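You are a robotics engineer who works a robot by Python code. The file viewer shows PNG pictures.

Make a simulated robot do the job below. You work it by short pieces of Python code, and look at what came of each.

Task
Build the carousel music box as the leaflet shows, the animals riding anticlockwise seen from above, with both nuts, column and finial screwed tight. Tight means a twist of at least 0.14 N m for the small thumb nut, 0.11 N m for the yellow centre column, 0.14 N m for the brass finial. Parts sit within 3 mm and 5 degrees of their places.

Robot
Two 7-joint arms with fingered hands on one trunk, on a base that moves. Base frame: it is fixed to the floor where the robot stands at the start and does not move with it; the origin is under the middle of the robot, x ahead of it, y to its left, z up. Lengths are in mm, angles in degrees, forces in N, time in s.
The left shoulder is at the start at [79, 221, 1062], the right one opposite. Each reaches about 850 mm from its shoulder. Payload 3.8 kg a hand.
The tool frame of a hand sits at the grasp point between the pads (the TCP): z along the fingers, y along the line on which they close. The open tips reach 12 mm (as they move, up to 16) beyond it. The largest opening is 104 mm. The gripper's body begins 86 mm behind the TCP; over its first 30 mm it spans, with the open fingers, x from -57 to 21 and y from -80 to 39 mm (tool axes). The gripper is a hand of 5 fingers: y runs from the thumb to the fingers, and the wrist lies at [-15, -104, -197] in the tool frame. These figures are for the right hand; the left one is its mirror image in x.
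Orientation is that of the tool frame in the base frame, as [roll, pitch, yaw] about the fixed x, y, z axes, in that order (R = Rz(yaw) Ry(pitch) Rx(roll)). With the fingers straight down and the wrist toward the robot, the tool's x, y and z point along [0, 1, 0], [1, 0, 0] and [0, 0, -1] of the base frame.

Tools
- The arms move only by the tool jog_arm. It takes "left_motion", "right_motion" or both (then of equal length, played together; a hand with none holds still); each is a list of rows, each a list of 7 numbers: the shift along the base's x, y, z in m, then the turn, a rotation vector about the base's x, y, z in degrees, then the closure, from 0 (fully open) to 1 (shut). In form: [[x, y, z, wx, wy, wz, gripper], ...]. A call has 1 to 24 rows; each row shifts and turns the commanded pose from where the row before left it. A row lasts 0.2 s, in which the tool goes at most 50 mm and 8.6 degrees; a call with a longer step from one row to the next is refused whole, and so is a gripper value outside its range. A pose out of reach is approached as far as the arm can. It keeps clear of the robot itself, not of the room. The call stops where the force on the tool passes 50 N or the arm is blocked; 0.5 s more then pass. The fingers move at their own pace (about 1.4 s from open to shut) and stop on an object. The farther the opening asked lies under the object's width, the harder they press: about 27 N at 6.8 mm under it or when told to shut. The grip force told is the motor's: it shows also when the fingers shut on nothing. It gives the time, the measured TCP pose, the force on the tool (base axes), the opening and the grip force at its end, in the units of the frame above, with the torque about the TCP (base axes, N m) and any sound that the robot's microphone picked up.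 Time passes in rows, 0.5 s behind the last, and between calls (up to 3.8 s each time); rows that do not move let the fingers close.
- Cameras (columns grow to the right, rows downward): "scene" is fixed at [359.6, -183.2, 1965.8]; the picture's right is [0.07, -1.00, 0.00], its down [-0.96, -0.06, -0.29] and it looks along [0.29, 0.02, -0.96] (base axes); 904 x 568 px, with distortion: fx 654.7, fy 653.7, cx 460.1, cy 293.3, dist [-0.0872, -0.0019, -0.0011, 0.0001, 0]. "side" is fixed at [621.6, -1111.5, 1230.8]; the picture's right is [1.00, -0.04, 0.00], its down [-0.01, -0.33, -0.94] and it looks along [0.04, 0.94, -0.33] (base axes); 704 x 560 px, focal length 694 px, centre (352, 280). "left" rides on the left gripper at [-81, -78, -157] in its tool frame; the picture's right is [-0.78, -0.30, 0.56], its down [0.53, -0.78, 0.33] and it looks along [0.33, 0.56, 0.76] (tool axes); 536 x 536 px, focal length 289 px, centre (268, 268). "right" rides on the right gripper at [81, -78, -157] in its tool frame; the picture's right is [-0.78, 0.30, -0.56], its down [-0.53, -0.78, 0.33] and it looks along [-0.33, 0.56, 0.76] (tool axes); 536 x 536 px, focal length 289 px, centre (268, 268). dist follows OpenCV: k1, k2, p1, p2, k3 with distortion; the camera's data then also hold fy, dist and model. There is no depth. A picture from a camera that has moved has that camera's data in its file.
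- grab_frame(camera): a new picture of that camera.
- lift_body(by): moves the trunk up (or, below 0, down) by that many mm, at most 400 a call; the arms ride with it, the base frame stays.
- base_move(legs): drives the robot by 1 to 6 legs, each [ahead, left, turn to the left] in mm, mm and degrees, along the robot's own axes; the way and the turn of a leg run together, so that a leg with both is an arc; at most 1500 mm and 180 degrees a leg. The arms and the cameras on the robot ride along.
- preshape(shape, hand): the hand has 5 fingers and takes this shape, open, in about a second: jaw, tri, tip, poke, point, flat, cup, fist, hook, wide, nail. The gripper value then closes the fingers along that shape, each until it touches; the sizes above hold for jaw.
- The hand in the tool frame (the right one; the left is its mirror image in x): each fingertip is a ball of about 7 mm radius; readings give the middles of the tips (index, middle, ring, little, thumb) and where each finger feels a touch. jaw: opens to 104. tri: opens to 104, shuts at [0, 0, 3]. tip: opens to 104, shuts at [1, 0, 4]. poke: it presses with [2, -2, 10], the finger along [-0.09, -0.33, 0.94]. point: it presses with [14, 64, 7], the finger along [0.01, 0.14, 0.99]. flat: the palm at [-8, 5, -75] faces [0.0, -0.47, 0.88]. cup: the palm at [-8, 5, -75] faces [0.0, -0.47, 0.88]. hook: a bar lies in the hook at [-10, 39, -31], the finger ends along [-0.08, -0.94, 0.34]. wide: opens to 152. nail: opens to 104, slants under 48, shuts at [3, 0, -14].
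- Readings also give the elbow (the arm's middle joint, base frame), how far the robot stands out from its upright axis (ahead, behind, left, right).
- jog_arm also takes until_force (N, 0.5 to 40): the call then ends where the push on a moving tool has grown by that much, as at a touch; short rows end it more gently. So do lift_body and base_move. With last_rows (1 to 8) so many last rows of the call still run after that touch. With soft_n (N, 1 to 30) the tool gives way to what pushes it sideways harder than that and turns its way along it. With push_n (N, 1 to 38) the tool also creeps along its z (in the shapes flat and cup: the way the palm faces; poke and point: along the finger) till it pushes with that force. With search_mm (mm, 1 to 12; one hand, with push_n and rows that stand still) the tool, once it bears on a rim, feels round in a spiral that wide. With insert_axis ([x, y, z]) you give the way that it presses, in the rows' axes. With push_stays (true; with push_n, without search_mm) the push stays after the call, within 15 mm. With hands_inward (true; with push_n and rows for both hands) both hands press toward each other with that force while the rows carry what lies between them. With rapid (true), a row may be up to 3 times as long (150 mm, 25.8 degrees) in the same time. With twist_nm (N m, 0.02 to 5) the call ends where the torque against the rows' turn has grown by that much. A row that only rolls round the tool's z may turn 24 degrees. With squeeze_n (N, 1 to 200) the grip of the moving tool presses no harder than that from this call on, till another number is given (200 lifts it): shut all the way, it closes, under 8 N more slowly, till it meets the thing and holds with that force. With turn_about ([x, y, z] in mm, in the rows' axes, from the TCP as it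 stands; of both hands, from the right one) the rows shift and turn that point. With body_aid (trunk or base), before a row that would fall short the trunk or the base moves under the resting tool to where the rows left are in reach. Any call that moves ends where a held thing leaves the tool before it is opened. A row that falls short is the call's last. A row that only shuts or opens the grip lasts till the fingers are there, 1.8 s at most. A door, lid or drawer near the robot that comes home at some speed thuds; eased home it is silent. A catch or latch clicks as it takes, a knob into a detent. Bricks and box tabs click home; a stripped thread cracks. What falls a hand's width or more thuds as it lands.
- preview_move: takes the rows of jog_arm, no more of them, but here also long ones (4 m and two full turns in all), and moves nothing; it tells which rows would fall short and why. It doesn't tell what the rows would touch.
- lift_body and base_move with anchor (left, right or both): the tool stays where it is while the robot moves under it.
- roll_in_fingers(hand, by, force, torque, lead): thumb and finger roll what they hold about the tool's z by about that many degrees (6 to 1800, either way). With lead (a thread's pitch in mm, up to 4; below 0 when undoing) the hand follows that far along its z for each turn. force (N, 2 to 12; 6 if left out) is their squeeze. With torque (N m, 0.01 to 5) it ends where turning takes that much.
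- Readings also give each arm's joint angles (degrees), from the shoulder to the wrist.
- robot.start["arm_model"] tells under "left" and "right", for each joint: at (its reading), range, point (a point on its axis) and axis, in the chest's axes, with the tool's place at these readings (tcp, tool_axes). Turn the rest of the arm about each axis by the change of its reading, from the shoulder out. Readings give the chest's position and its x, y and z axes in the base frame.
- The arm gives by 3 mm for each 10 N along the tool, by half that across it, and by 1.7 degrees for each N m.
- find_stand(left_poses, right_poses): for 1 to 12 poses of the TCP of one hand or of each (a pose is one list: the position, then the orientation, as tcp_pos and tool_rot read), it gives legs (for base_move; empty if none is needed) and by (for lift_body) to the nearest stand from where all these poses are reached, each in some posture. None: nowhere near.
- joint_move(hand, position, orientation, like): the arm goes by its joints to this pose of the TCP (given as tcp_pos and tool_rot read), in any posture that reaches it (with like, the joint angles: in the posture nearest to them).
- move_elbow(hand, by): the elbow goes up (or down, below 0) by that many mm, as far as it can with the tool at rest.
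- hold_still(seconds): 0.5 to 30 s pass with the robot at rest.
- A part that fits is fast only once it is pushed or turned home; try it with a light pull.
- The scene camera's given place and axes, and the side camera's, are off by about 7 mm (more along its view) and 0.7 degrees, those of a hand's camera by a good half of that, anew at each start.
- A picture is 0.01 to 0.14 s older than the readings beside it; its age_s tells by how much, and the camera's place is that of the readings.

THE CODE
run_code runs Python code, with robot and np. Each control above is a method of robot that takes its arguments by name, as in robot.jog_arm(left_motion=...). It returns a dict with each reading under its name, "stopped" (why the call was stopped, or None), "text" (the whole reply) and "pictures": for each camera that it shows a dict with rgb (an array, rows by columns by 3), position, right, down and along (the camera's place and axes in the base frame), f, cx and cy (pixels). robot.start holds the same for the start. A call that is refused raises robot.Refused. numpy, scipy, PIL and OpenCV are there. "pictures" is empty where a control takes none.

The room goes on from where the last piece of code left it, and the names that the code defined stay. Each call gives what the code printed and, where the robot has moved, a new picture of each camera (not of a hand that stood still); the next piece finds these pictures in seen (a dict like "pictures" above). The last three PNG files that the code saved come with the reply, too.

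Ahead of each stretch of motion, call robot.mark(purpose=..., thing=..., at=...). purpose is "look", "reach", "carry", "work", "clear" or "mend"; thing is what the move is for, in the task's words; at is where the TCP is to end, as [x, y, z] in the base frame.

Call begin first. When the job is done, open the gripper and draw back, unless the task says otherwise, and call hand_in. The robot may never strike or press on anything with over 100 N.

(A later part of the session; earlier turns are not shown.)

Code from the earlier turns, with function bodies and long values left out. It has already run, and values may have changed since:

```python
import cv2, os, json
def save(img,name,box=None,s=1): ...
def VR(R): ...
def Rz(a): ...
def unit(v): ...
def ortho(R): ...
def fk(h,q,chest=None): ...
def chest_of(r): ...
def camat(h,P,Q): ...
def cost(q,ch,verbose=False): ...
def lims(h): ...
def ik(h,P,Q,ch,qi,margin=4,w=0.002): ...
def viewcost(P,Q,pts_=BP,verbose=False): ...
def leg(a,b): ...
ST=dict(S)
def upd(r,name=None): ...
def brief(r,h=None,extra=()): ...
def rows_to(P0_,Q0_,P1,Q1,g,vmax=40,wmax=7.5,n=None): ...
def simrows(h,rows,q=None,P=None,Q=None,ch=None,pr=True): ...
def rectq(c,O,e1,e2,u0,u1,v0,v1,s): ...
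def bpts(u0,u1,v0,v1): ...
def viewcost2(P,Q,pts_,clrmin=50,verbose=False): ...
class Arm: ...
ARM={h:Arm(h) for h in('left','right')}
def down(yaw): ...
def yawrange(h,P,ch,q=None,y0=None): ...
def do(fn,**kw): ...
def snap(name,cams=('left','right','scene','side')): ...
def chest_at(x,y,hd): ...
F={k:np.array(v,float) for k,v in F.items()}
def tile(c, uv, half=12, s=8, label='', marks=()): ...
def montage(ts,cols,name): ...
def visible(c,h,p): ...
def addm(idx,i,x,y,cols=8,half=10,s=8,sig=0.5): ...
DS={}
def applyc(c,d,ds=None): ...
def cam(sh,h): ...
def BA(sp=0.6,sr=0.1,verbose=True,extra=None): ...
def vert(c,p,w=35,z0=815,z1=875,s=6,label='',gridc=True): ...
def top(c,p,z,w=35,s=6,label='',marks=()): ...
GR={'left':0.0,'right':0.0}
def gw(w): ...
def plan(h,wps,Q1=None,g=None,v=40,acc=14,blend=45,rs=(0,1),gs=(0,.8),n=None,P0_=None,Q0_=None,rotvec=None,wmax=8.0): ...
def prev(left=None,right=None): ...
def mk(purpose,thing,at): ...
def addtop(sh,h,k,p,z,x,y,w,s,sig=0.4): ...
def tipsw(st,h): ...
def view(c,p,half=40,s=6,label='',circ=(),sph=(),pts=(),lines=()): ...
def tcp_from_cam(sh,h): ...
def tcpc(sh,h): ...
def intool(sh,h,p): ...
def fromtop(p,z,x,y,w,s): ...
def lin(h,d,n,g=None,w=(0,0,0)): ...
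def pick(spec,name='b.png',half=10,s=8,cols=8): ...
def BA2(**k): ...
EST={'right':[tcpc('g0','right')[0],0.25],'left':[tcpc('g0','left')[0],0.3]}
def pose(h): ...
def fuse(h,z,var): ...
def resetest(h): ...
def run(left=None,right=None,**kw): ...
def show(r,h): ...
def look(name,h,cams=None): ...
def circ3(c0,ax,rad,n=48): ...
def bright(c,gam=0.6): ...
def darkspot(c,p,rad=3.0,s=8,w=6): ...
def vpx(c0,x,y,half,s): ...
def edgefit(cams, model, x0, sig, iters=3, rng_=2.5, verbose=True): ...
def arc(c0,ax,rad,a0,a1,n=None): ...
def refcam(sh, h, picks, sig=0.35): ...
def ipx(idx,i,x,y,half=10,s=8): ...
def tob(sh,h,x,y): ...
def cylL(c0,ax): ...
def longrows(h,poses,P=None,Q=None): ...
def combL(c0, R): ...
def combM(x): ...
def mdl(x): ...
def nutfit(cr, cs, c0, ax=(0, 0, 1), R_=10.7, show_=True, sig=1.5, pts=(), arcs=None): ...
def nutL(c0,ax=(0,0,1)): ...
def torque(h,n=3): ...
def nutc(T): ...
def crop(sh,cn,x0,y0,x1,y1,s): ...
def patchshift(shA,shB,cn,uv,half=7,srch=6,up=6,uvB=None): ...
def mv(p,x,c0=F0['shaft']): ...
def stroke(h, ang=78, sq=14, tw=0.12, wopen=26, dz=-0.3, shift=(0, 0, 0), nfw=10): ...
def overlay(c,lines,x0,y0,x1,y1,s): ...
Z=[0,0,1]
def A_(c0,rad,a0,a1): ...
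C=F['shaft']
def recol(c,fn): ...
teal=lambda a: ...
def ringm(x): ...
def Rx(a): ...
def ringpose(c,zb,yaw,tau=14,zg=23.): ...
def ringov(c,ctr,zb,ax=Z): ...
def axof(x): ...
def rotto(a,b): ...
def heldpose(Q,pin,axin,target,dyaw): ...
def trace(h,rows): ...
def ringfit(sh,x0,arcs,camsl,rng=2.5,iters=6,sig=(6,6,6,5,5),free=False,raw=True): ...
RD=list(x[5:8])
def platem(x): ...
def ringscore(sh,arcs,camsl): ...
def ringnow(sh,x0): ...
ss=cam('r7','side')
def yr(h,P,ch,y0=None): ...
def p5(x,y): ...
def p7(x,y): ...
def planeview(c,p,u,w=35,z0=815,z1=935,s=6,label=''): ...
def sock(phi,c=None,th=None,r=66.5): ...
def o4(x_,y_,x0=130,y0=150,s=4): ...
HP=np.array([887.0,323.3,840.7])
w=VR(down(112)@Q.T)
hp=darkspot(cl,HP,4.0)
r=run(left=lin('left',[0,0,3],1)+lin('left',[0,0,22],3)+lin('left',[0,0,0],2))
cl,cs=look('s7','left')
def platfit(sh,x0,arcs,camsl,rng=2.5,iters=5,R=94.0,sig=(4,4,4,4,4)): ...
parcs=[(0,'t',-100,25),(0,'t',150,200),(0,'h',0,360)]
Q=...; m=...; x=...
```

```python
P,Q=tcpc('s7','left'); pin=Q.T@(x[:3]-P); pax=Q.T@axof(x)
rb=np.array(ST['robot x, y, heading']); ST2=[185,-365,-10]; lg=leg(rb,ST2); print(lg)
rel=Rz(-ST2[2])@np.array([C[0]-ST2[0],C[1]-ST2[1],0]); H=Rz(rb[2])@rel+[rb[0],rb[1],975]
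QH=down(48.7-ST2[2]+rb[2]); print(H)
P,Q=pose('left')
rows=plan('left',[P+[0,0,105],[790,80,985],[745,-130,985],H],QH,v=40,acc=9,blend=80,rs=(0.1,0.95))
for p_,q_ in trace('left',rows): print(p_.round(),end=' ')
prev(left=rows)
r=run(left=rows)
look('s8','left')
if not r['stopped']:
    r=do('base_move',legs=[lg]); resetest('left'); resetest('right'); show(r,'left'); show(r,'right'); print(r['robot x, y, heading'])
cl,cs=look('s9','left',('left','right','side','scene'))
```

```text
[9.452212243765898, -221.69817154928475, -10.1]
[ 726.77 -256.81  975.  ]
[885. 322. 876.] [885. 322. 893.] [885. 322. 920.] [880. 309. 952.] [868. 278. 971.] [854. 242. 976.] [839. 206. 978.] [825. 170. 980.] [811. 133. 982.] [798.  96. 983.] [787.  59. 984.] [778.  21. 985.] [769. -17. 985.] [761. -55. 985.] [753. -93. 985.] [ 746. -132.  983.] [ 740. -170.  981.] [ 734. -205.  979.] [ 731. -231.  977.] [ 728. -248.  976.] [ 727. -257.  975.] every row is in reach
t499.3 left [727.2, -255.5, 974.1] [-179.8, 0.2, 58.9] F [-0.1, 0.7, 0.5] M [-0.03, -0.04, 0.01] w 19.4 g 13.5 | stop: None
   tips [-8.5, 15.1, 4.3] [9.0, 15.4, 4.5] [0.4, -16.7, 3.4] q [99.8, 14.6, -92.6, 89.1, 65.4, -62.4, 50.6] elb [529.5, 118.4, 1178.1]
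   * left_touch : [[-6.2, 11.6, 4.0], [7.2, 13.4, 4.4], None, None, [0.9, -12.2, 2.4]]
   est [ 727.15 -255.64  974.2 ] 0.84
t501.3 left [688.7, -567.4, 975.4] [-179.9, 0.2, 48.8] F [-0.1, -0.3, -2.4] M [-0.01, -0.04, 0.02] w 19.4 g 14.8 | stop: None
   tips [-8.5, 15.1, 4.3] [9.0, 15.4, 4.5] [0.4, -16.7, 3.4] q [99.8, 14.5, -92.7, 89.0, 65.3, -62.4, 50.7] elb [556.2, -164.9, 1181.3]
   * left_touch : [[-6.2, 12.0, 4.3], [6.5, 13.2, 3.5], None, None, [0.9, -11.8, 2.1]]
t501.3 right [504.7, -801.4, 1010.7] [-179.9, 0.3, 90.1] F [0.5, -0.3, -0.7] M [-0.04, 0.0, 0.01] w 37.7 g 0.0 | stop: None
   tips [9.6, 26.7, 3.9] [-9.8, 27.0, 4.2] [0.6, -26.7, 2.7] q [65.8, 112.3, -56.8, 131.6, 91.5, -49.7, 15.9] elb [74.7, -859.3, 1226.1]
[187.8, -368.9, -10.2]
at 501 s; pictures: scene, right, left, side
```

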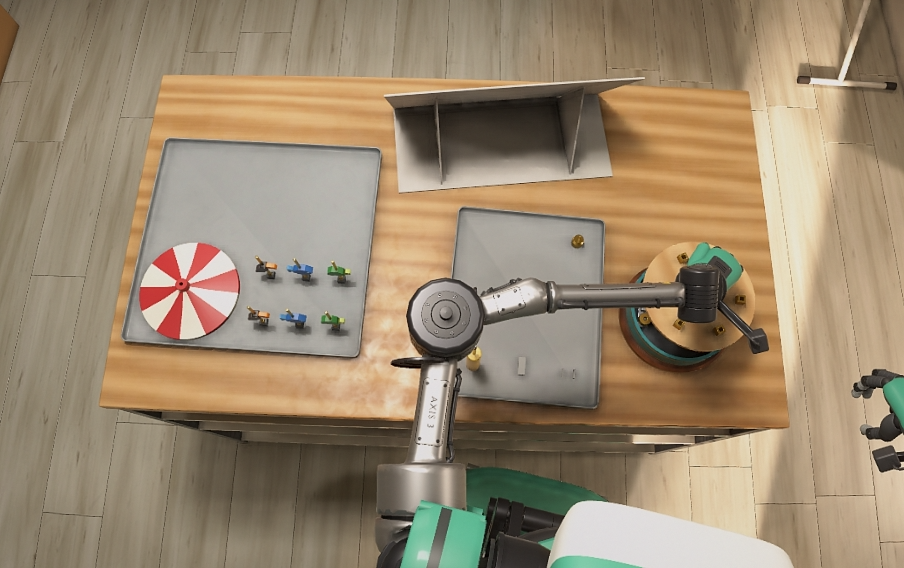

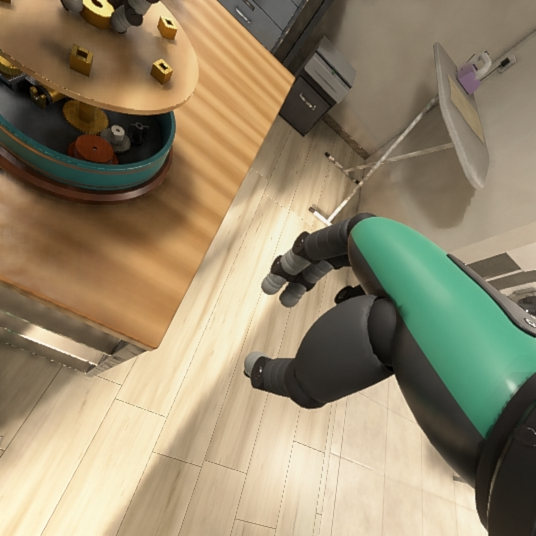

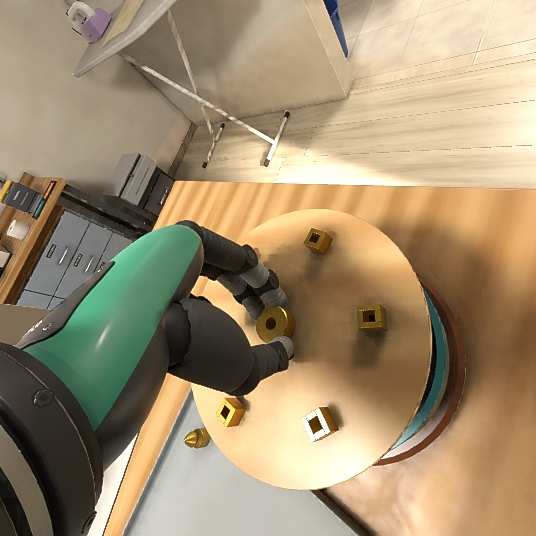

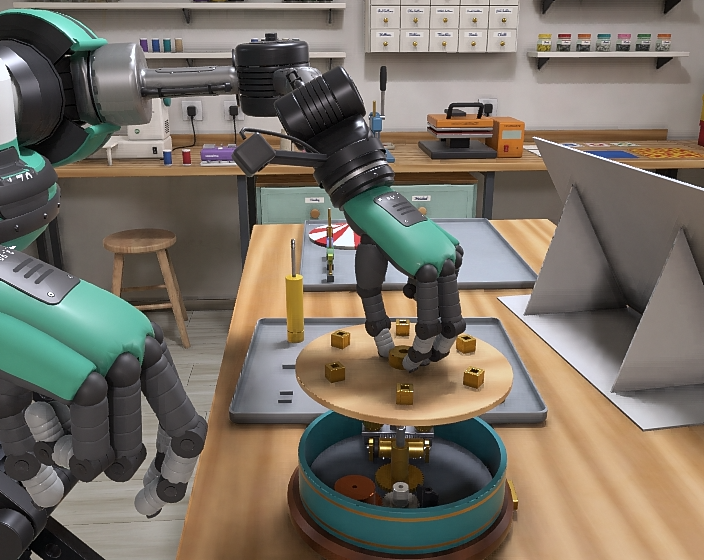

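```python
def joint(sh,specs,x0,sig,hands,iters=5,rng=2.0,cs=0.7,fixed=('side',)):
    # specs(x)-> [(camname, polyline)], hand cameras may shift; returns x and stores the shifts
    names=list(hands)+list(fixed); base={k:cam(sh,k) for k in names}; nx=len(x0)
    cc=[base[k] for k in names]
    def m(y):
        return [(names.index(k),L-(y[nx+3*hands.index(k):nx+3*hands.index(k)+3] if k in hands else 0)) for k,L in specs(y[:nx]) if k in names]
    y=edgefit(cc,m,np.r_[x0,np.zeros(3*len(hands))],list(sig)+[cs]*3*len(hands),iters=iters,rng_=rng)
    for i,h in enumerate(hands): DS[(sh,h)]=DS.get((sh,h),np.zeros(6))+np.r_[y[nx+3*i:nx+3*i+3],0,0,0]
    return y[:nx]
def ov(sh,k,lines,box,s): return overlay(cam(sh,k),[L for kk,L in lines if kk==k],*box,s)
# ring at rest, from the free side view
xr=ringfit('s2',[689.2,-569.8,839.2,0,0],[(0,'bo',-150,-20),(0,'to',10,170),(0,'ti',-150,-30),(0,'ti',30,150),(0,'to',-150,-30)],['side'],rng=1.3,iters=3,sig=(2,.5,2,1,1))[0]
xr2=ringfit('r7',[689.2,-569.8,839.2,0,0],[(0,'bo',-150,-20),(0,'to',10,110),(0,'ti',-130,-30),(0,'ti',30,110),(0,'to',-130,-30)],['side'],rng=1.3,iters=3,sig=(2,.5,2,1,1))[0]
RG=np.array([xr[0],xr[1],xr[2]]); RT=RG+[0,0,RD[2]]
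def disc(x,e,a0,a1,R=94.):
    ax=axof(x); c0=np.array(x[:3]); cen,rr={'t':(c0,R),'b':(c0-6*ax,R),'h':(c0+11.7*ax,4.2)}[e]
    return arc(cen,ax,rr,a0,a1,n=max(6,int(abs(a1-a0)/(3 if e!='h' else 15))))
def spec(x):
    return [('left',disc(x,'t',-165,-40)),('left',disc(x,'t',85,135)),('left',disc(x,'h',0,360)),('side',disc(x,'t',5,55)),('side',disc(x,'t',125,175)),('side',disc(x,'b',-160,-20)),
            ('right',disc(x,'t',-50,0)),('right',disc(x,'b',-170,-80)),
            ('left',A_(RG,RD[0],165,215)),('left',A_(RT,RD[1],170,215)),('right',A_(RG,RD[0],-170,-80)),('right',A_(RT,RD[1],-170,-60))]
P,Q=tcpc('s9','left')
DS[('s9','right')]=np.zeros(6)
x=joint('s9',spec,np.r_[P+Q@pin,0,0],[3,3,3,3,3],['left','right'],rng=2.5)
save(np.hstack([ov('s9','left',spec(x),(180,200,480,500),2),ov('s9','side',spec(x),(250,260,550,560),2),ov('s9','right',spec(x),(0,0,200,200),3)]),'a.png')
cl=cam('s9','left'); P,Q=tcpc('s9','left'); print(Q.T@(x[:3]-P))
def platyaw(c,x,phis,th0):
    o=[]
    for ph in phis:
        a=np.radians(ph+th0); p=np.array([x[0]+66.2*np.cos(a),x[1]+66.2*np.sin(a),x[2]+11.7]); q=darkspot(c,p,3.0,w=5); d=q[:2]-x[:2]
        o.append(((np.degrees(np.arctan2(d[1],d[0]))-ph+180)%360-180,np.hypot(*d)))
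    return np.round(o,1)
print(platyaw(cl,x,[90,150,210,270],-5))
```

```text
fit [ 689.3  -573.13  841.7    -0.07    0.15] +- [0.1  0.42 0.28 0.05 0.05] med res 0.10360822168693887
fit [ 689.09 -573.52  842.01    0.02    0.16] +- [0.18 0.55 0.39 0.08 0.06] med res 0.10339483781455468
fit [ 689.25 -570.69  962.87    0.94    0.39    0.21   -2.98    1.71   -0.24   -2.61    0.7 ] +- [0.09 0.2  0.13 0.06 0.07 0.08 0.21 0.18 0.34 0.12 0.38] med res 0.20631124606419338
[ 1.01  0.59 13.24]
[[-5.9 66.4]
 [-6.  65.8]
 [-5.5 66.1]
 [-4.9 66.2]]
at 501 s; pictures: a.png
```

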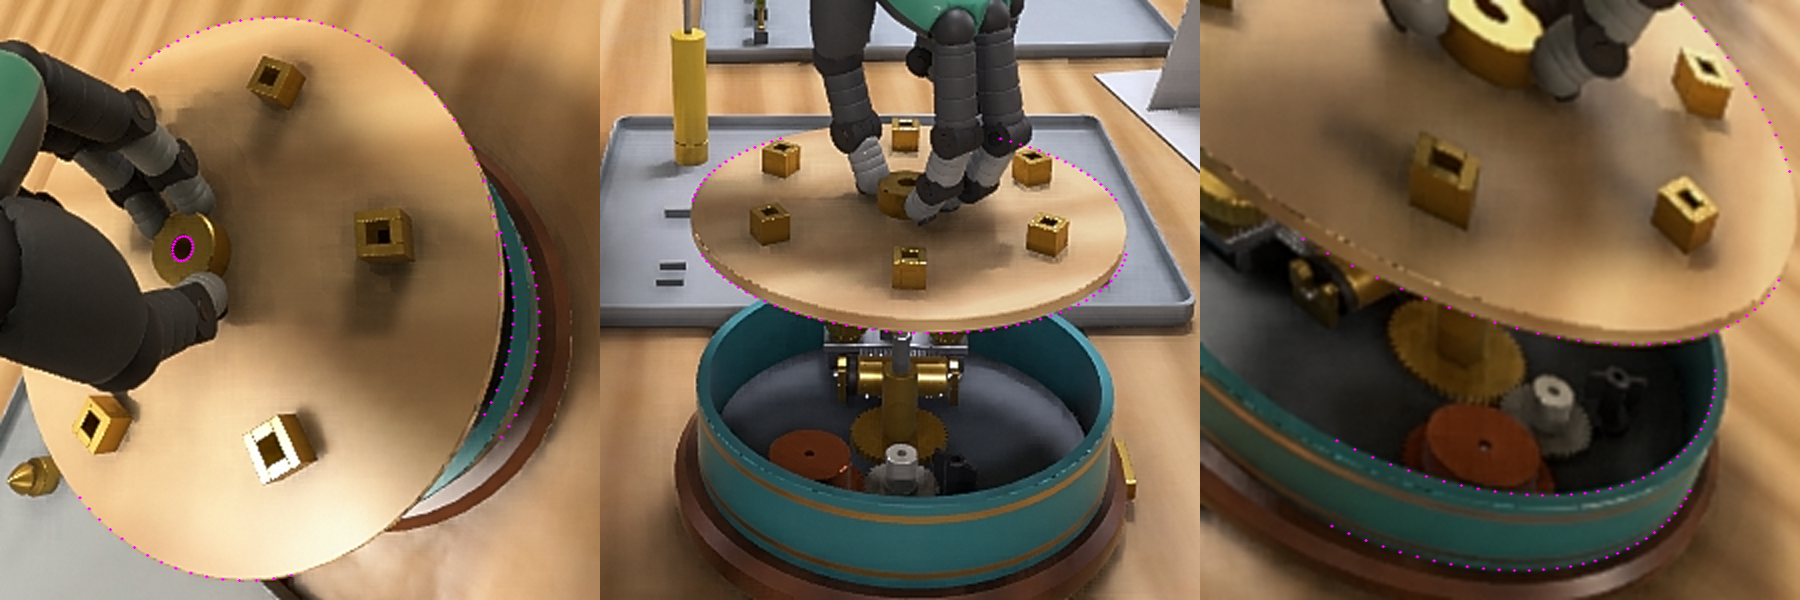

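```python
d=xr[:3]-ss['position']; RG=xr[:3]+d*(-569.85-xr[1])/d[1]; RT=RG+[0,0,RD[2]]; print(RG)
DS[('s9','right')]=np.zeros(6); DS[('s9','left')]=np.r_[EST['left'][0]-tcp_from_cam('s9','left')[0],0,0,0]
P,Q=tcpc('s9','left')
x=joint('s9',spec,np.r_[P+Q@pin,0,0],[3,3,3,3,3],['left','right'],rng=2.5)
P,Q=tcpc('s9','left'); pin=Q.T@(x[:3]-P); pax=Q.T@axof(x); print(P,pin)
EST['left']=[P.copy(),0.4]
idx=pick([('s9','right',['barT','whiteT']),('s9','left',['fin']),('s9','side',['shaft','barT','whiteT'])],half=10,s=10,cols=6)
```

```text
[ 689.69 -569.85  839.33]
fit [ 689.48 -567.52  961.42    0.81    0.13    0.5     0.28    0.26   -0.89    0.37   -0.24] +- [0.08 0.18 0.11 0.06 0.06 0.08 0.19 0.16 0.36 0.12 0.37] med res 0.20090013135045715
[ 688.47 -567.77  974.66] [ 0.91  0.62 13.23]
at 501 s; pictures: b.png
```

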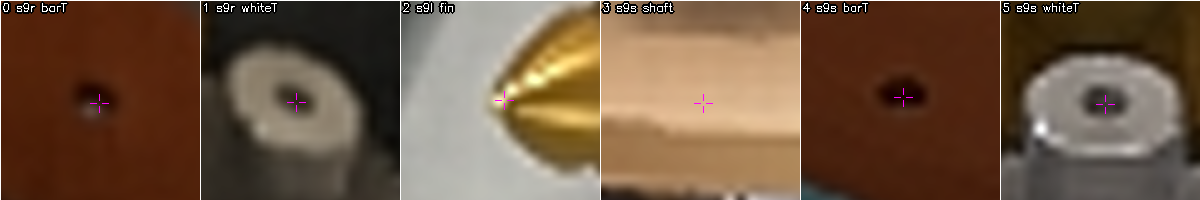

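```python
s2s=cam('s2','side'); imv=vert(s2s,C,12,870,915,14,'shaft'); 
g=vert(s2s,C,12,882,893,14,'',False).astype(float).mean(0)
SH=np.array([688.7,-569.75])
P,Q=pose('left')
H,QH=heldpose(Q,pin,pax,[SH[0],SH[1],920.5],0.9); print(H-P)
r=run(left=plan('left',[[H[0],H[1],P[2]-14],H],QH,v=14,acc=7,blend=8,rs=(0,.5)),until_force=3)
cl,cs=look('sa','left',('left','right','side','scene')); DS[('sa','right')]=DS[('s9','right')].copy()
def spec(x):
    return [('left',disc(x,'t',-165,-40)),('left',disc(x,'t',85,135)),('left',disc(x,'h',0,360)),('side',disc(x,'t',5,55)),('side',disc(x,'t',125,175)),('side',disc(x,'b',-160,-20)),
            ('right',disc(x,'t',-50,10)),('right',disc(x,'b',-170,-80)),
            ('left',A_(RG,RD[0],170,215)),('right',A_(RG,RD[0],-170,-80)),('right',A_(RT,RD[1],-170,-80))]
P,Q=tcpc('sa','left')
x=joint('sa',spec,np.r_[P+Q@pin,0,0],[3,3,3,3,3],['left','right'],rng=2.0,cs=0.5)
save(np.hstack([ov('sa','left',spec(x),(180,200,480,500),2),ov('sa','side',spec(x),(250,260,550,560),2),ov('sa','right',spec(x),(0,0,200,200),3)]),'a.png')
save(imv,'b.png'); print(platyaw(cam('sa','left'),x,[90,150,210,270],-5))
```

```text
[ -0.96  -2.28 -40.94]
t503.5 left [689.6, -571.0, 933.3] [179.6, -0.5, 50.0] F [0.1, -0.1, -0.7] M [0.0, -0.02, -0.02] w 19.4 g 13.9 | stop: None
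   tips [-8.5, 15.1, 4.3] [9.0, 15.4, 4.5] [0.4, -16.7, 3.4] q [96.1, 13.5, -95.2, 88.6, 59.2, -60.2, 54.4] elb [560.0, -170.8, 1161.7]
   * left_touch : [[-5.7, 11.8, 3.5], [6.0, 12.6, 4.0], None, None, [0.6, -11.8, 3.5]]
   est [ 688.29 -570.41  933.56] 0.55
fit [ 690.19 -571.81  920.46   -0.16   -0.02    0.68   -1.46    0.57    0.52   -0.72   -0.04] +- [0.08 0.2  0.13 0.06 0.06 0.1  0.21 0.19 0.34 0.14 0.38] med res 0.19804596609488667
[[-5.2 66.5]
 [-4.9 65.9]
 [-4.8 66.3]
 [-4.2 66.1]]
at 503 s; pictures: scene, left, side, a.png, b.png
```

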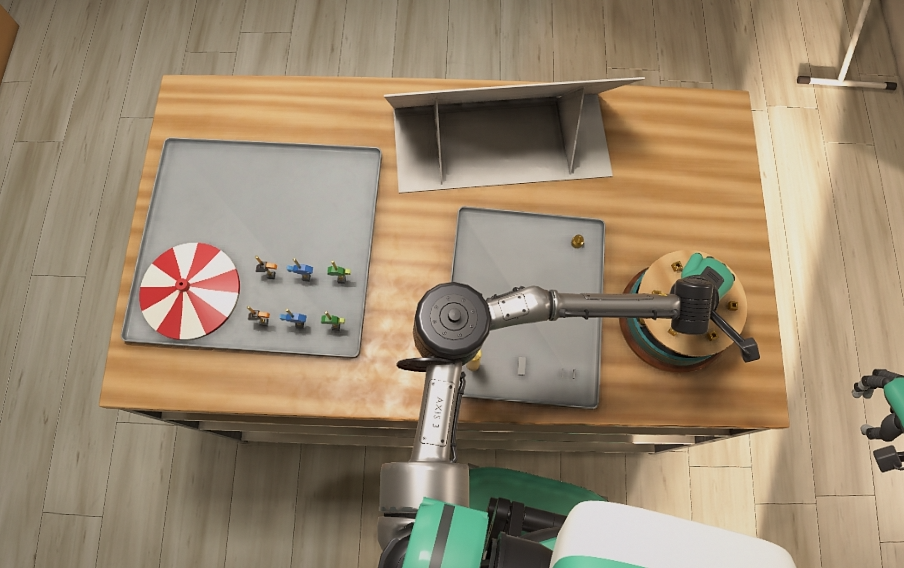

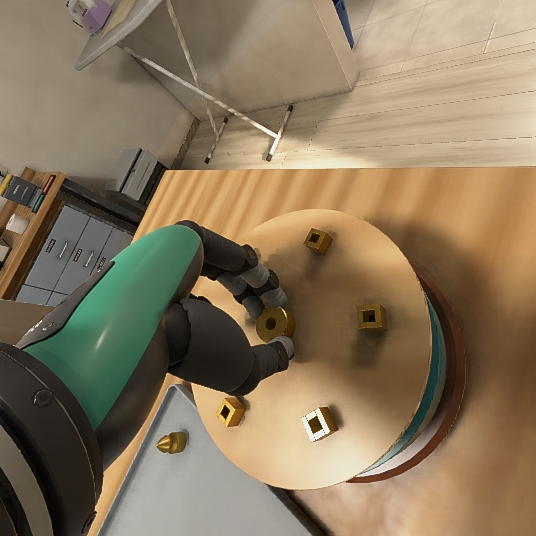

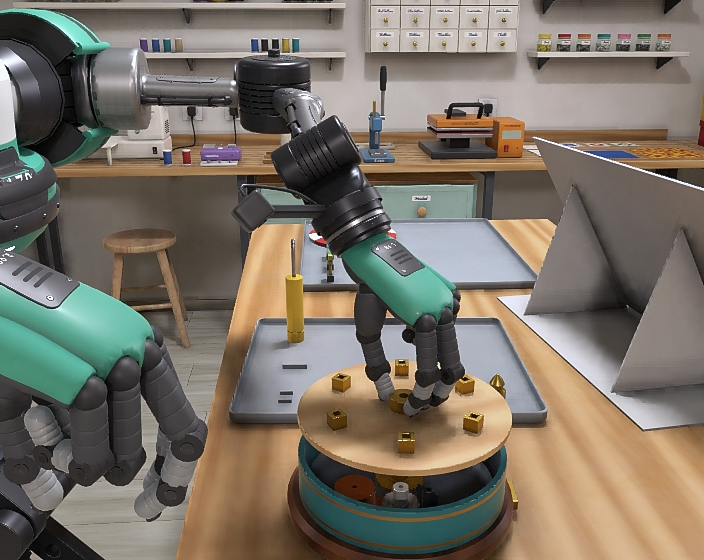

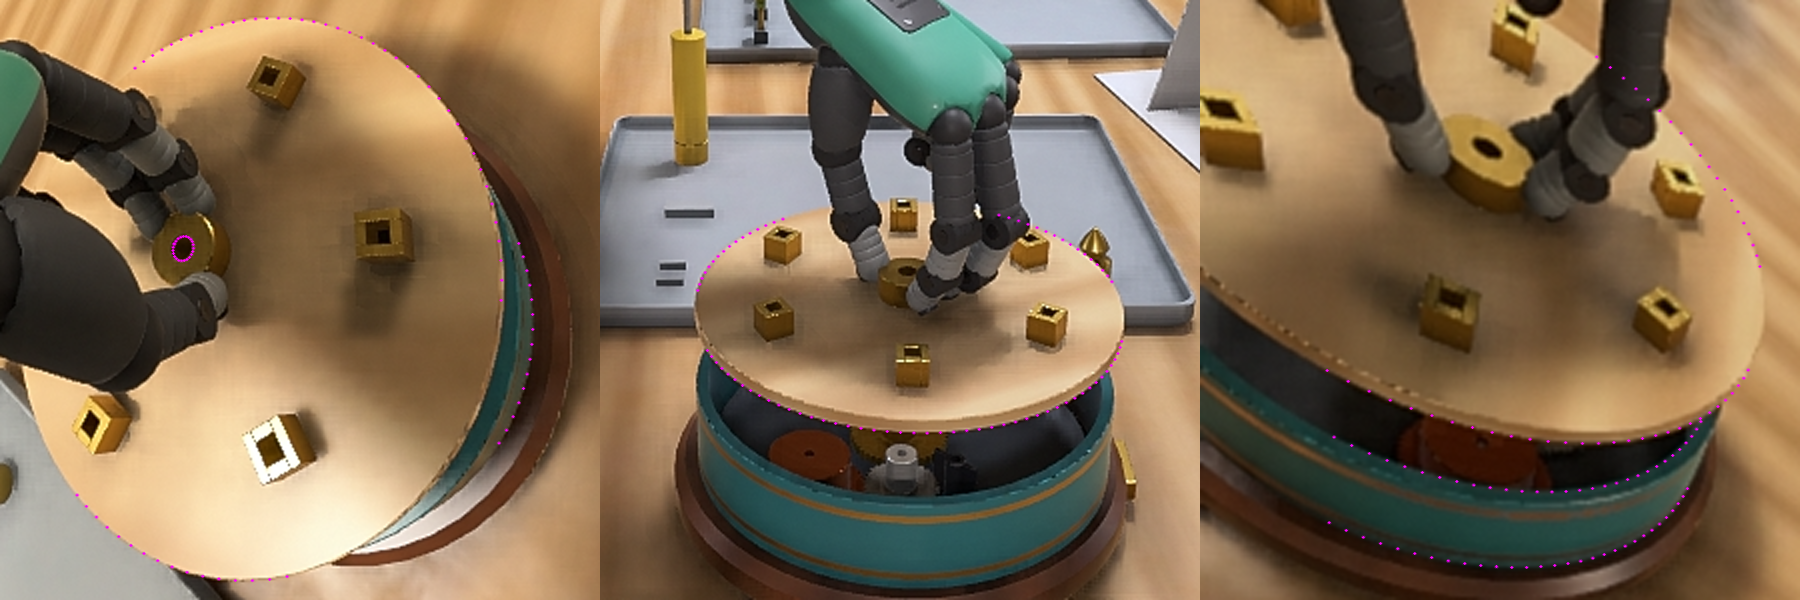

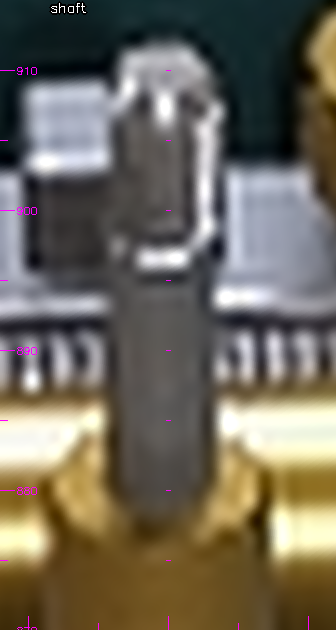

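```python
rows=lin('left',[-1.4,1.5,-2],2)+lin('left',[0,0,-9],6)+lin('left',[0,0,-27],9)
r=run(left=rows,until_force=3)
cl,cs=look('sb','left',('left','right','side','scene')); DS[('sb','right')]=DS[('s9','right')].copy()
P,Q=tcpc('sb','left'); print(P+Q@pin)
save(np.hstack([crop('sb','left',180,200,480,500,2),crop('sb','side',250,260,550,560,2),crop('sb','right',0,0,200,200,3)]),'a.png')
```

```text
t507.4 left [687.0, -569.4, 900.6] [179.5, -0.7, 49.8] F [1.3, 0.6, -1.0] M [-0.02, -0.02, 0.03] w 19.0 g 13.9 | stop: stopped in row 17 (left hand): the force on the tool changed by as much as was asked; the commanded pose now lies on the row's line, as far along as the tool got
   tips [-8.5, 15.1, 4.3] [9.0, 15.4, 4.5] [0.4, -16.7, 3.4] q [93.6, 13.3, -97.8, 88.2, 55.9, -57.5, 56.4] elb [558.0, -170.3, 1147.6]
   * left_touch : [[-5.5, 12.2, 3.9], [7.0, 13.9, 4.1], None, None, [1.0, -12.8, 2.6]]
   est [ 687.  -569.4  900.6] 0.89
[ 688.42 -569.33  887.18]
at 507 s; pictures: scene, left, side, a.png
```

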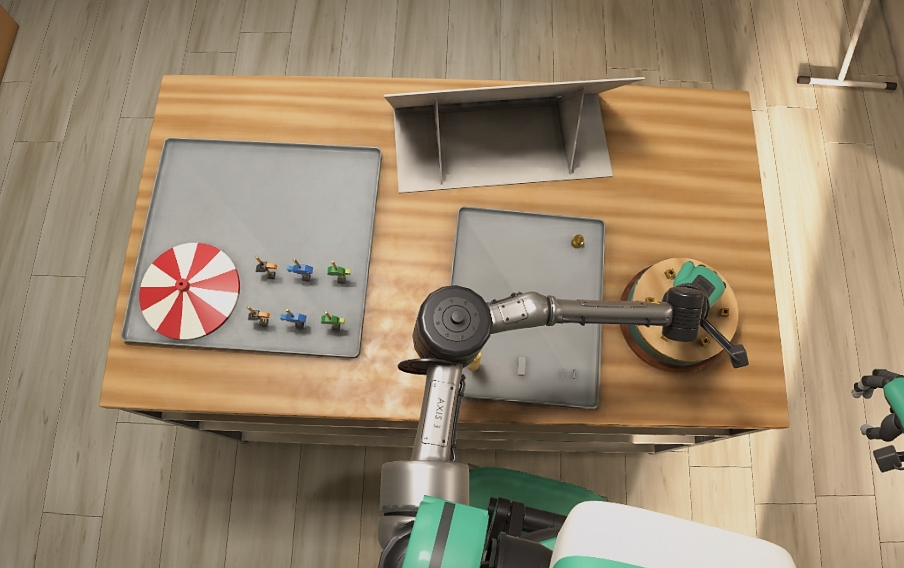

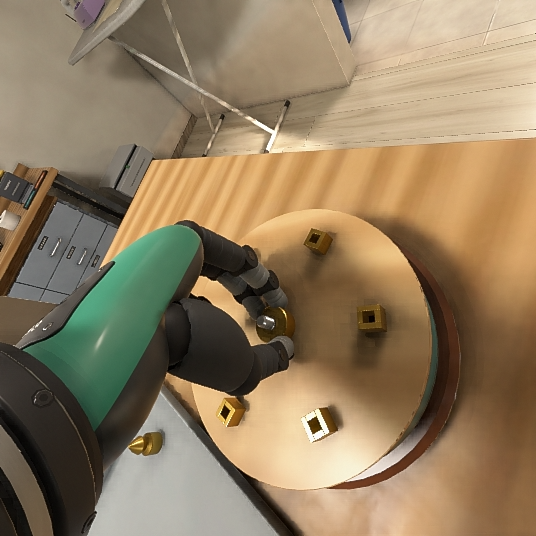

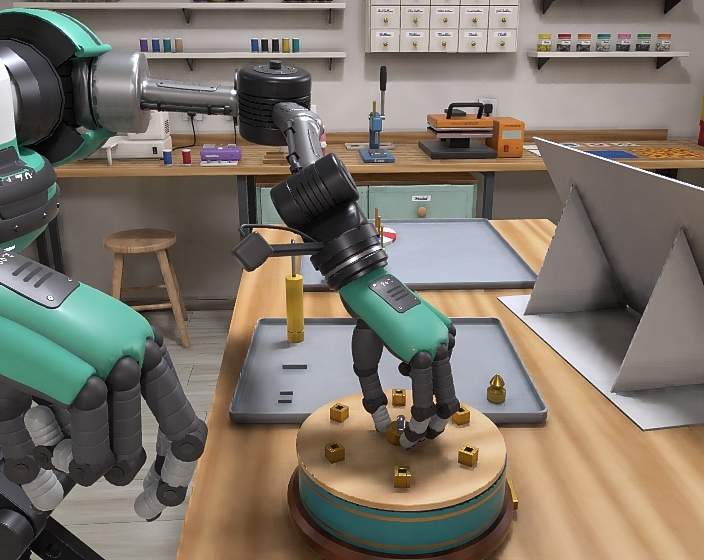

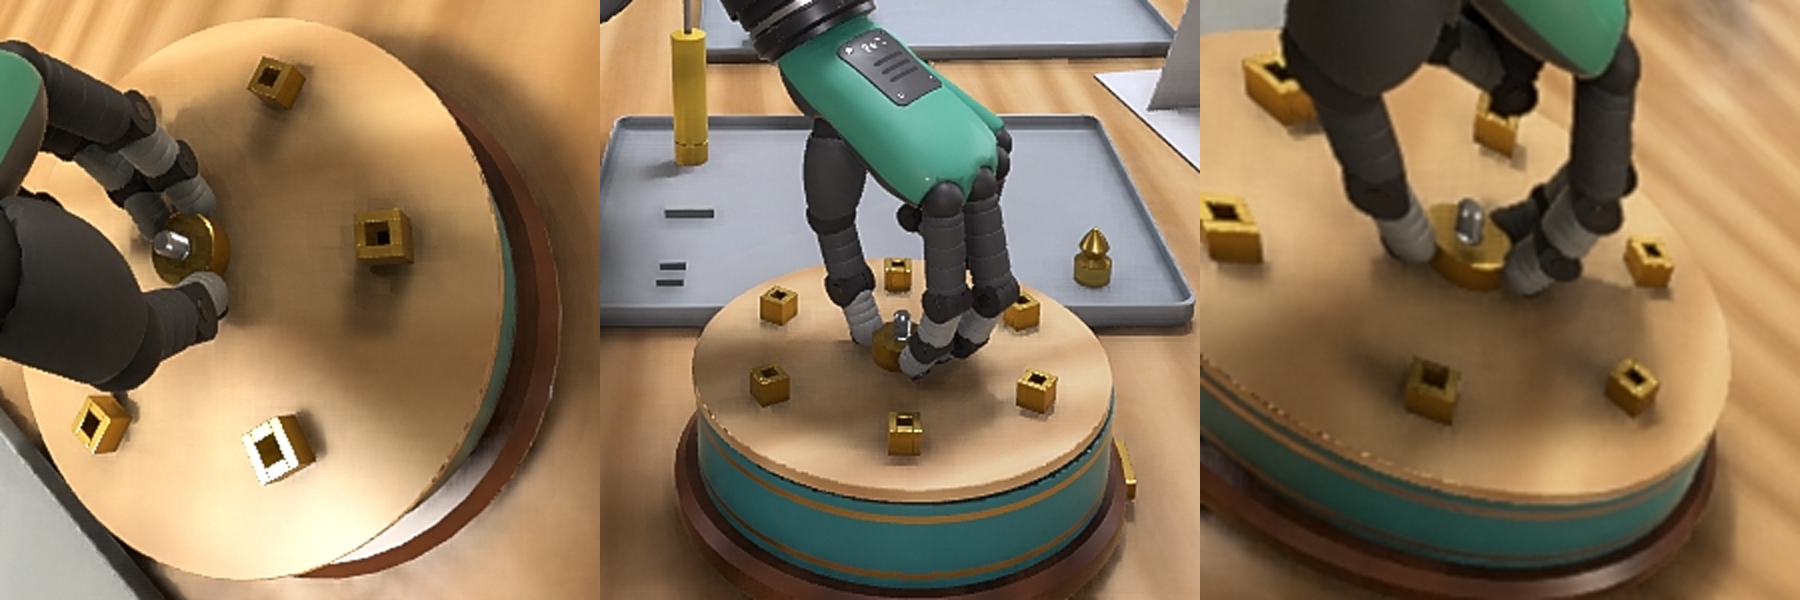

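```python
def armtrace(h,rows):
    ch=chest_of(ST); q=np.array(ST[h+'_joint angles'],float); out=[]
    for p_,q_ in trace(h,rows):
        q,e,ps=ARM[h].ik(p_,q_,ch,q,it=60,center=8); sx=-1 if h=='left' else 1
        seg=[ps[3]+(ps[5]-ps[3])*t for t in np.linspace(0,1,5)]+[ps[5]+(p_-ps[5])*t for t in(.33,.66,1)]+[p_+q_@[81*sx,-78,-157]]
        out.append((np.array(seg),e,q.copy()))
    return out
def still(h,n): return [[0,0,0,0,0,0,GR[h]]]*n
def mind(a,b):
    n=max(len(a),len(b)); a=a+[a[-1]]*(n-len(a)); b=b+[b[-1]]*(n-len(b))
    return np.array([np.linalg.norm(x[0][:,None]-y[0][None],axis=2).min() for x,y in zip(a,b)]).round()
mk('clear','wooden platform',pose('left')[0]+[0,0,100])
r=run(left=[[0,0,0,0,0,0,gw(36)]],squeeze_n=200)
P,Q=pose('left'); CT=F['coltop']
rl=plan('left',[P+[0,0,115],[735,-250,1025],[725,60,1020],[720,150,1005]],down(185),g=gw(36),v=48,acc=14,blend=70,rs=(0.15,1))
Pr,Qr=pose('right')
rr=still('right',9)+plan('right',[[520,-480,1030],[CT[0]-10,CT[1]-25,1025],[CT[0],CT[1],1000]],down(135),g=gw(42),v=46,acc=13,blend=60,rs=(0,.9))
a,b=armtrace('left',rl),armtrace('right',rr); print(len(rl),len(rr),mind(a,b)); print([round(x[1],1) for x in a]); print(np.array([x[0][0] for x in a]).round()[::3],a[-1][2].round(),b[-1][2].round())
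```

```text
t508.9 left [686.5, -569.7, 900.4] [179.5, -0.7, 49.8] F [0.0, 0.0, 0.4] M [0.01, 0.01, 0.03] w 39.8 g 6.0 | stop: None
   tips [-8.8, 24.8, 4.3] [8.9, 25.0, 4.4] [-0.5, -29.8, 2.4] q [93.5, 13.3, -97.8, 88.2, 55.8, -57.5, 56.5] elb [559.3, -170.9, 1147.9]
   * left_mean force : [0.45, 0.12, 0.51]
   * left_touch : [None, None, None, None, [-3.8, -32.7, 11.7]]
   est [ 687.18 -569.64  900.39] 0.63
23 25 [225. 215. 207. 219. 243. 269. 296. 325. 356. 381. 398. 409. 416. 425. 424. 420. 418. 417. 410. 401. 381. 354. 324. 302. 294.]
[np.float64(0.0), np.float64(0.0), np.float64(0.0), np.float64(0.0), np.float64(0.0), np.float64(0.0), np.float64(0.0), np.float64(0.0), np.float64(0.0), np.float64(0.0), np.float64(0.0), np.float64(0.0), np.float64(0.0), np.float64(0.0), np.float64(0.0), np.float64(0.0), np.float64(0.0), np.float64(0.0), np.float64(0.0), np.float64(0.0), np.float64(0.0), np.float64(0.0), np.float64(0.0)]
[[ 557. -170. 1147.]
 [ 557. -146. 1178.]
 [ 541.  -64. 1187.]
 [ 509.    1. 1190.]
 [ 467.   52. 1190.]
 [ 424.   87. 1184.]
 [ 395.  104. 1178.]
 [ 391.  106. 1175.]] [ 101.   80.  -89.   86.   54. -106.  104.] [108.   0. -94.  99.  72. -59.  52.]
at 509 s; pictures: scene, left, side
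```

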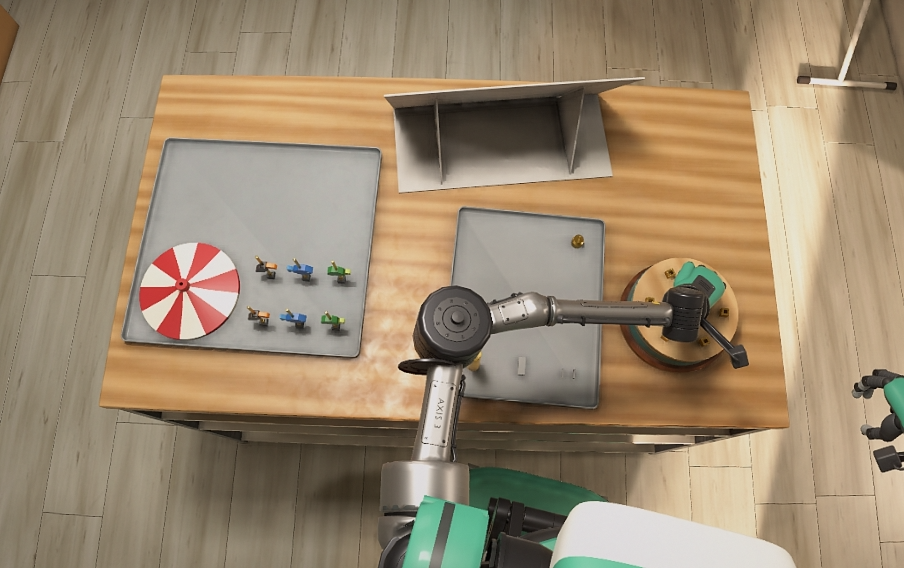

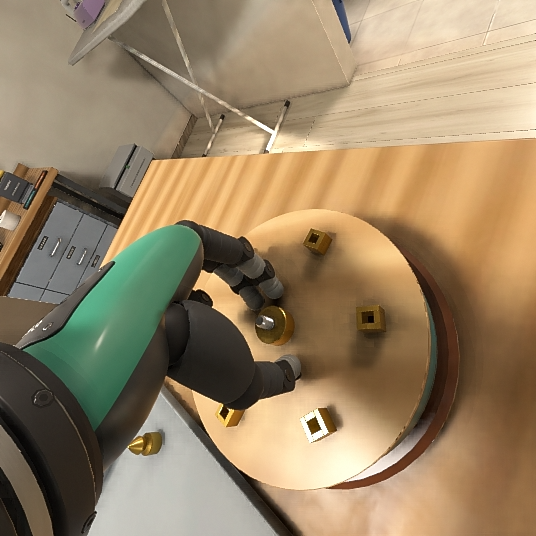

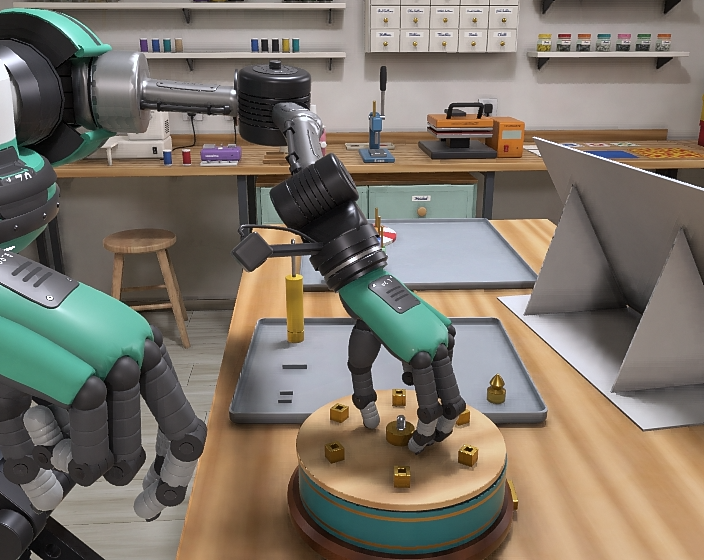

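```python
mk('reach','yellow centre column',[CT[0],CT[1],910])
r=run(left=rl,right=rr[1:])
cr,cs=look('t0','right',('left','right','side','scene')); look('t0l','left')
def colL(c0,ax=Z):
    ax=unit(np.array(ax,float)); c0=np.array(c0,float)
    return [circ3(c0,ax,12,40),circ3(c0+94*ax,ax,12,40),circ3(c0+149*ax,ax,3,16)]
CB=np.array([CT[0],CT[1],823.])
save(np.hstack([overlay(cr,colL(CB),180,260,360,440,4),overlay(cs,colL(CB),240,200,360,380,4),cv2.resize(crop('t0','side',280,370,530,560,3),(947,720))]),'a.png')
```

```text
t509.8 left [687.3, -567.8, 906.4] [179.5, -0.7, 49.8] F [-0.2, 0.8, 0.2] M [-0.04, 0.01, -0.01] w 34.9 g 0.1 | stop: stopped in row 2 (left hand): the held thing left the tool; the commanded pose is now the measured one
   tips [-8.8, 24.8, 4.3] [8.9, 25.0, 4.4] [-0.2, -26.4, 2.8] q [93.5, 13.6, -96.7, 88.6, 56.0, -58.4, 55.9] elb [560.3, -167.0, 1146.1]
   est [ 687.3 -567.8  906.4] 0.89
t509.8 right [504.9, -803.6, 1010.2] [-179.8, 0.2, 90.1] F [-0.4, 0.1, -0.2] M [-0.02, 0.03, 0.01] w 37.7 g 0.0 | stop: stopped in row 2 (left hand): the held thing left the tool; the commanded pose is now the measured one
   tips [9.6, 26.7, 3.9] [-9.8, 27.0, 4.2] [0.6, -26.7, 2.7] q [65.8, 112.3, -56.8, 131.5, 91.4, -49.6, 15.9] elb [74.7, -859.3, 1226.1]
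   est [ 504.9 -803.6 1010.2] 0.89
at 510 s; pictures: scene, left, side
```

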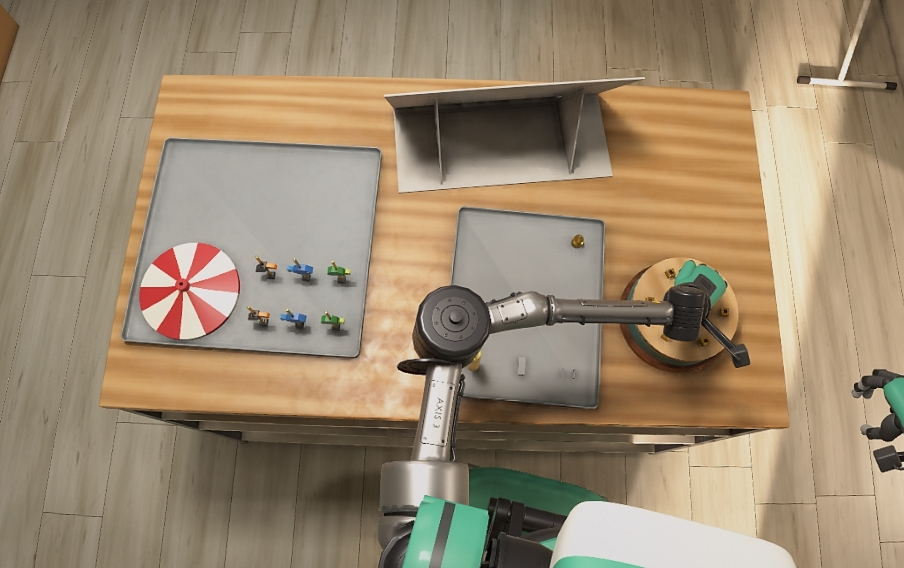

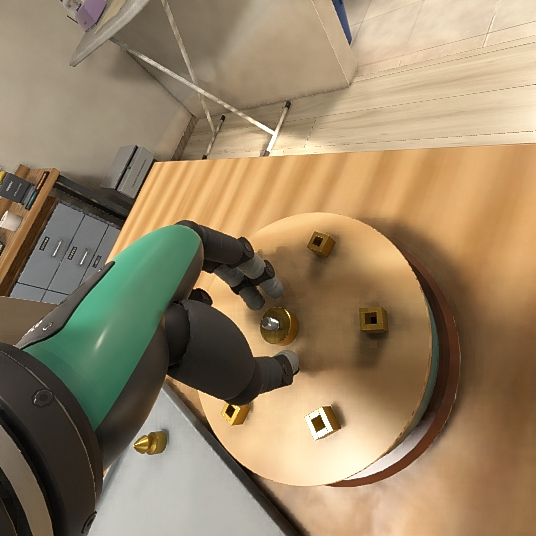

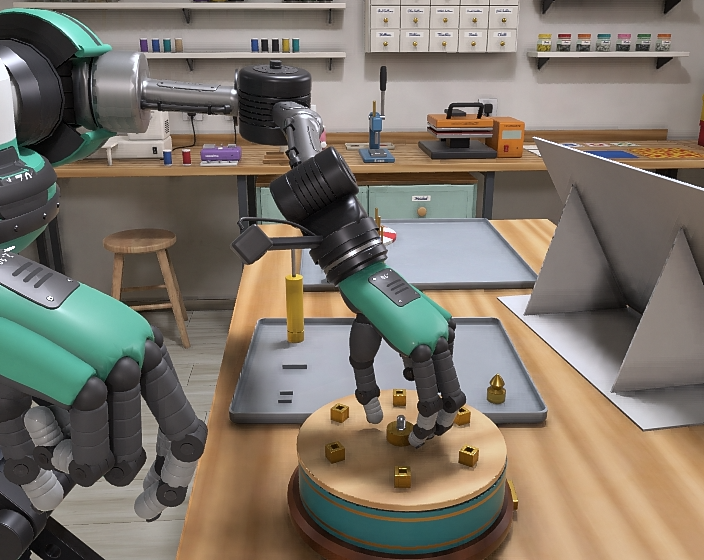

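```python
P,Q=pose('left')
rl=plan('left',[P+[0,0,110],[735,-250,1025],[725,60,1020],[720,150,1005]],down(185),g=gw(36),v=48,acc=14,blend=70,rs=(0.15,1))
rr=still('right',8)+plan('right',[[520,-480,1030],[CT[0]-10,CT[1]-25,1025],[CT[0],CT[1],1000]],down(135),g=gw(42),v=46,acc=13,blend=60,rs=(0,.9))
r=run(left=rl,right=rr)
cr,cs=look('t0','right',('left','right','side','scene')); look('t0l','left')
save(np.hstack([overlay(cr,colL(CB),180,260,360,440,3),overlay(cs,colL(CB),240,200,360,380,3),crop('t0','side',280,380,530,560,3)]),'a.png')
```

```text
t513.0 left [732.7, -192.8, 1022.9] [179.4, 0.1, 117.3] F [0.2, -0.7, -1.0] M [0.0, -0.02, 0.02] w 35.8 g 0.1 | stop: None
   tips [-8.8, 24.8, 4.3] [8.9, 25.0, 4.4] [-0.2, -26.4, 2.8] q [107.1, 62.4, -93.0, 117.0, 59.5, -93.8, 89.7] elb [462.8, 54.9, 1196.5]
   est [ 732.7 -192.8 1022.9] 0.89
t513.0 right [514.4, -646.0, 1020.4] [180.0, 0.0, 103.0] F [0.1, 0.7, -0.3] M [0.0, 0.0, -0.01] w 40.3 g 0.0 | stop: None
   tips [8.9, 29.0, 3.9] [-8.9, 28.2, 4.2] [-0.8, -28.3, 3.2] q [63.8, 91.8, -45.8, 143.9, 80.1, -64.0, 33.6] elb [158.6, -884.9, 1179.6]
   * right hand out of reach, approached as far as the arm can : row 13 (row 13: joint 4 at its end (1 is at the shoulder); short by 12.0 mm and 1.0 degrees)
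   est [ 514.4 -646.  1020.4] 0.89
at 513 s; pictures: scene, right, left, side, a.png
```

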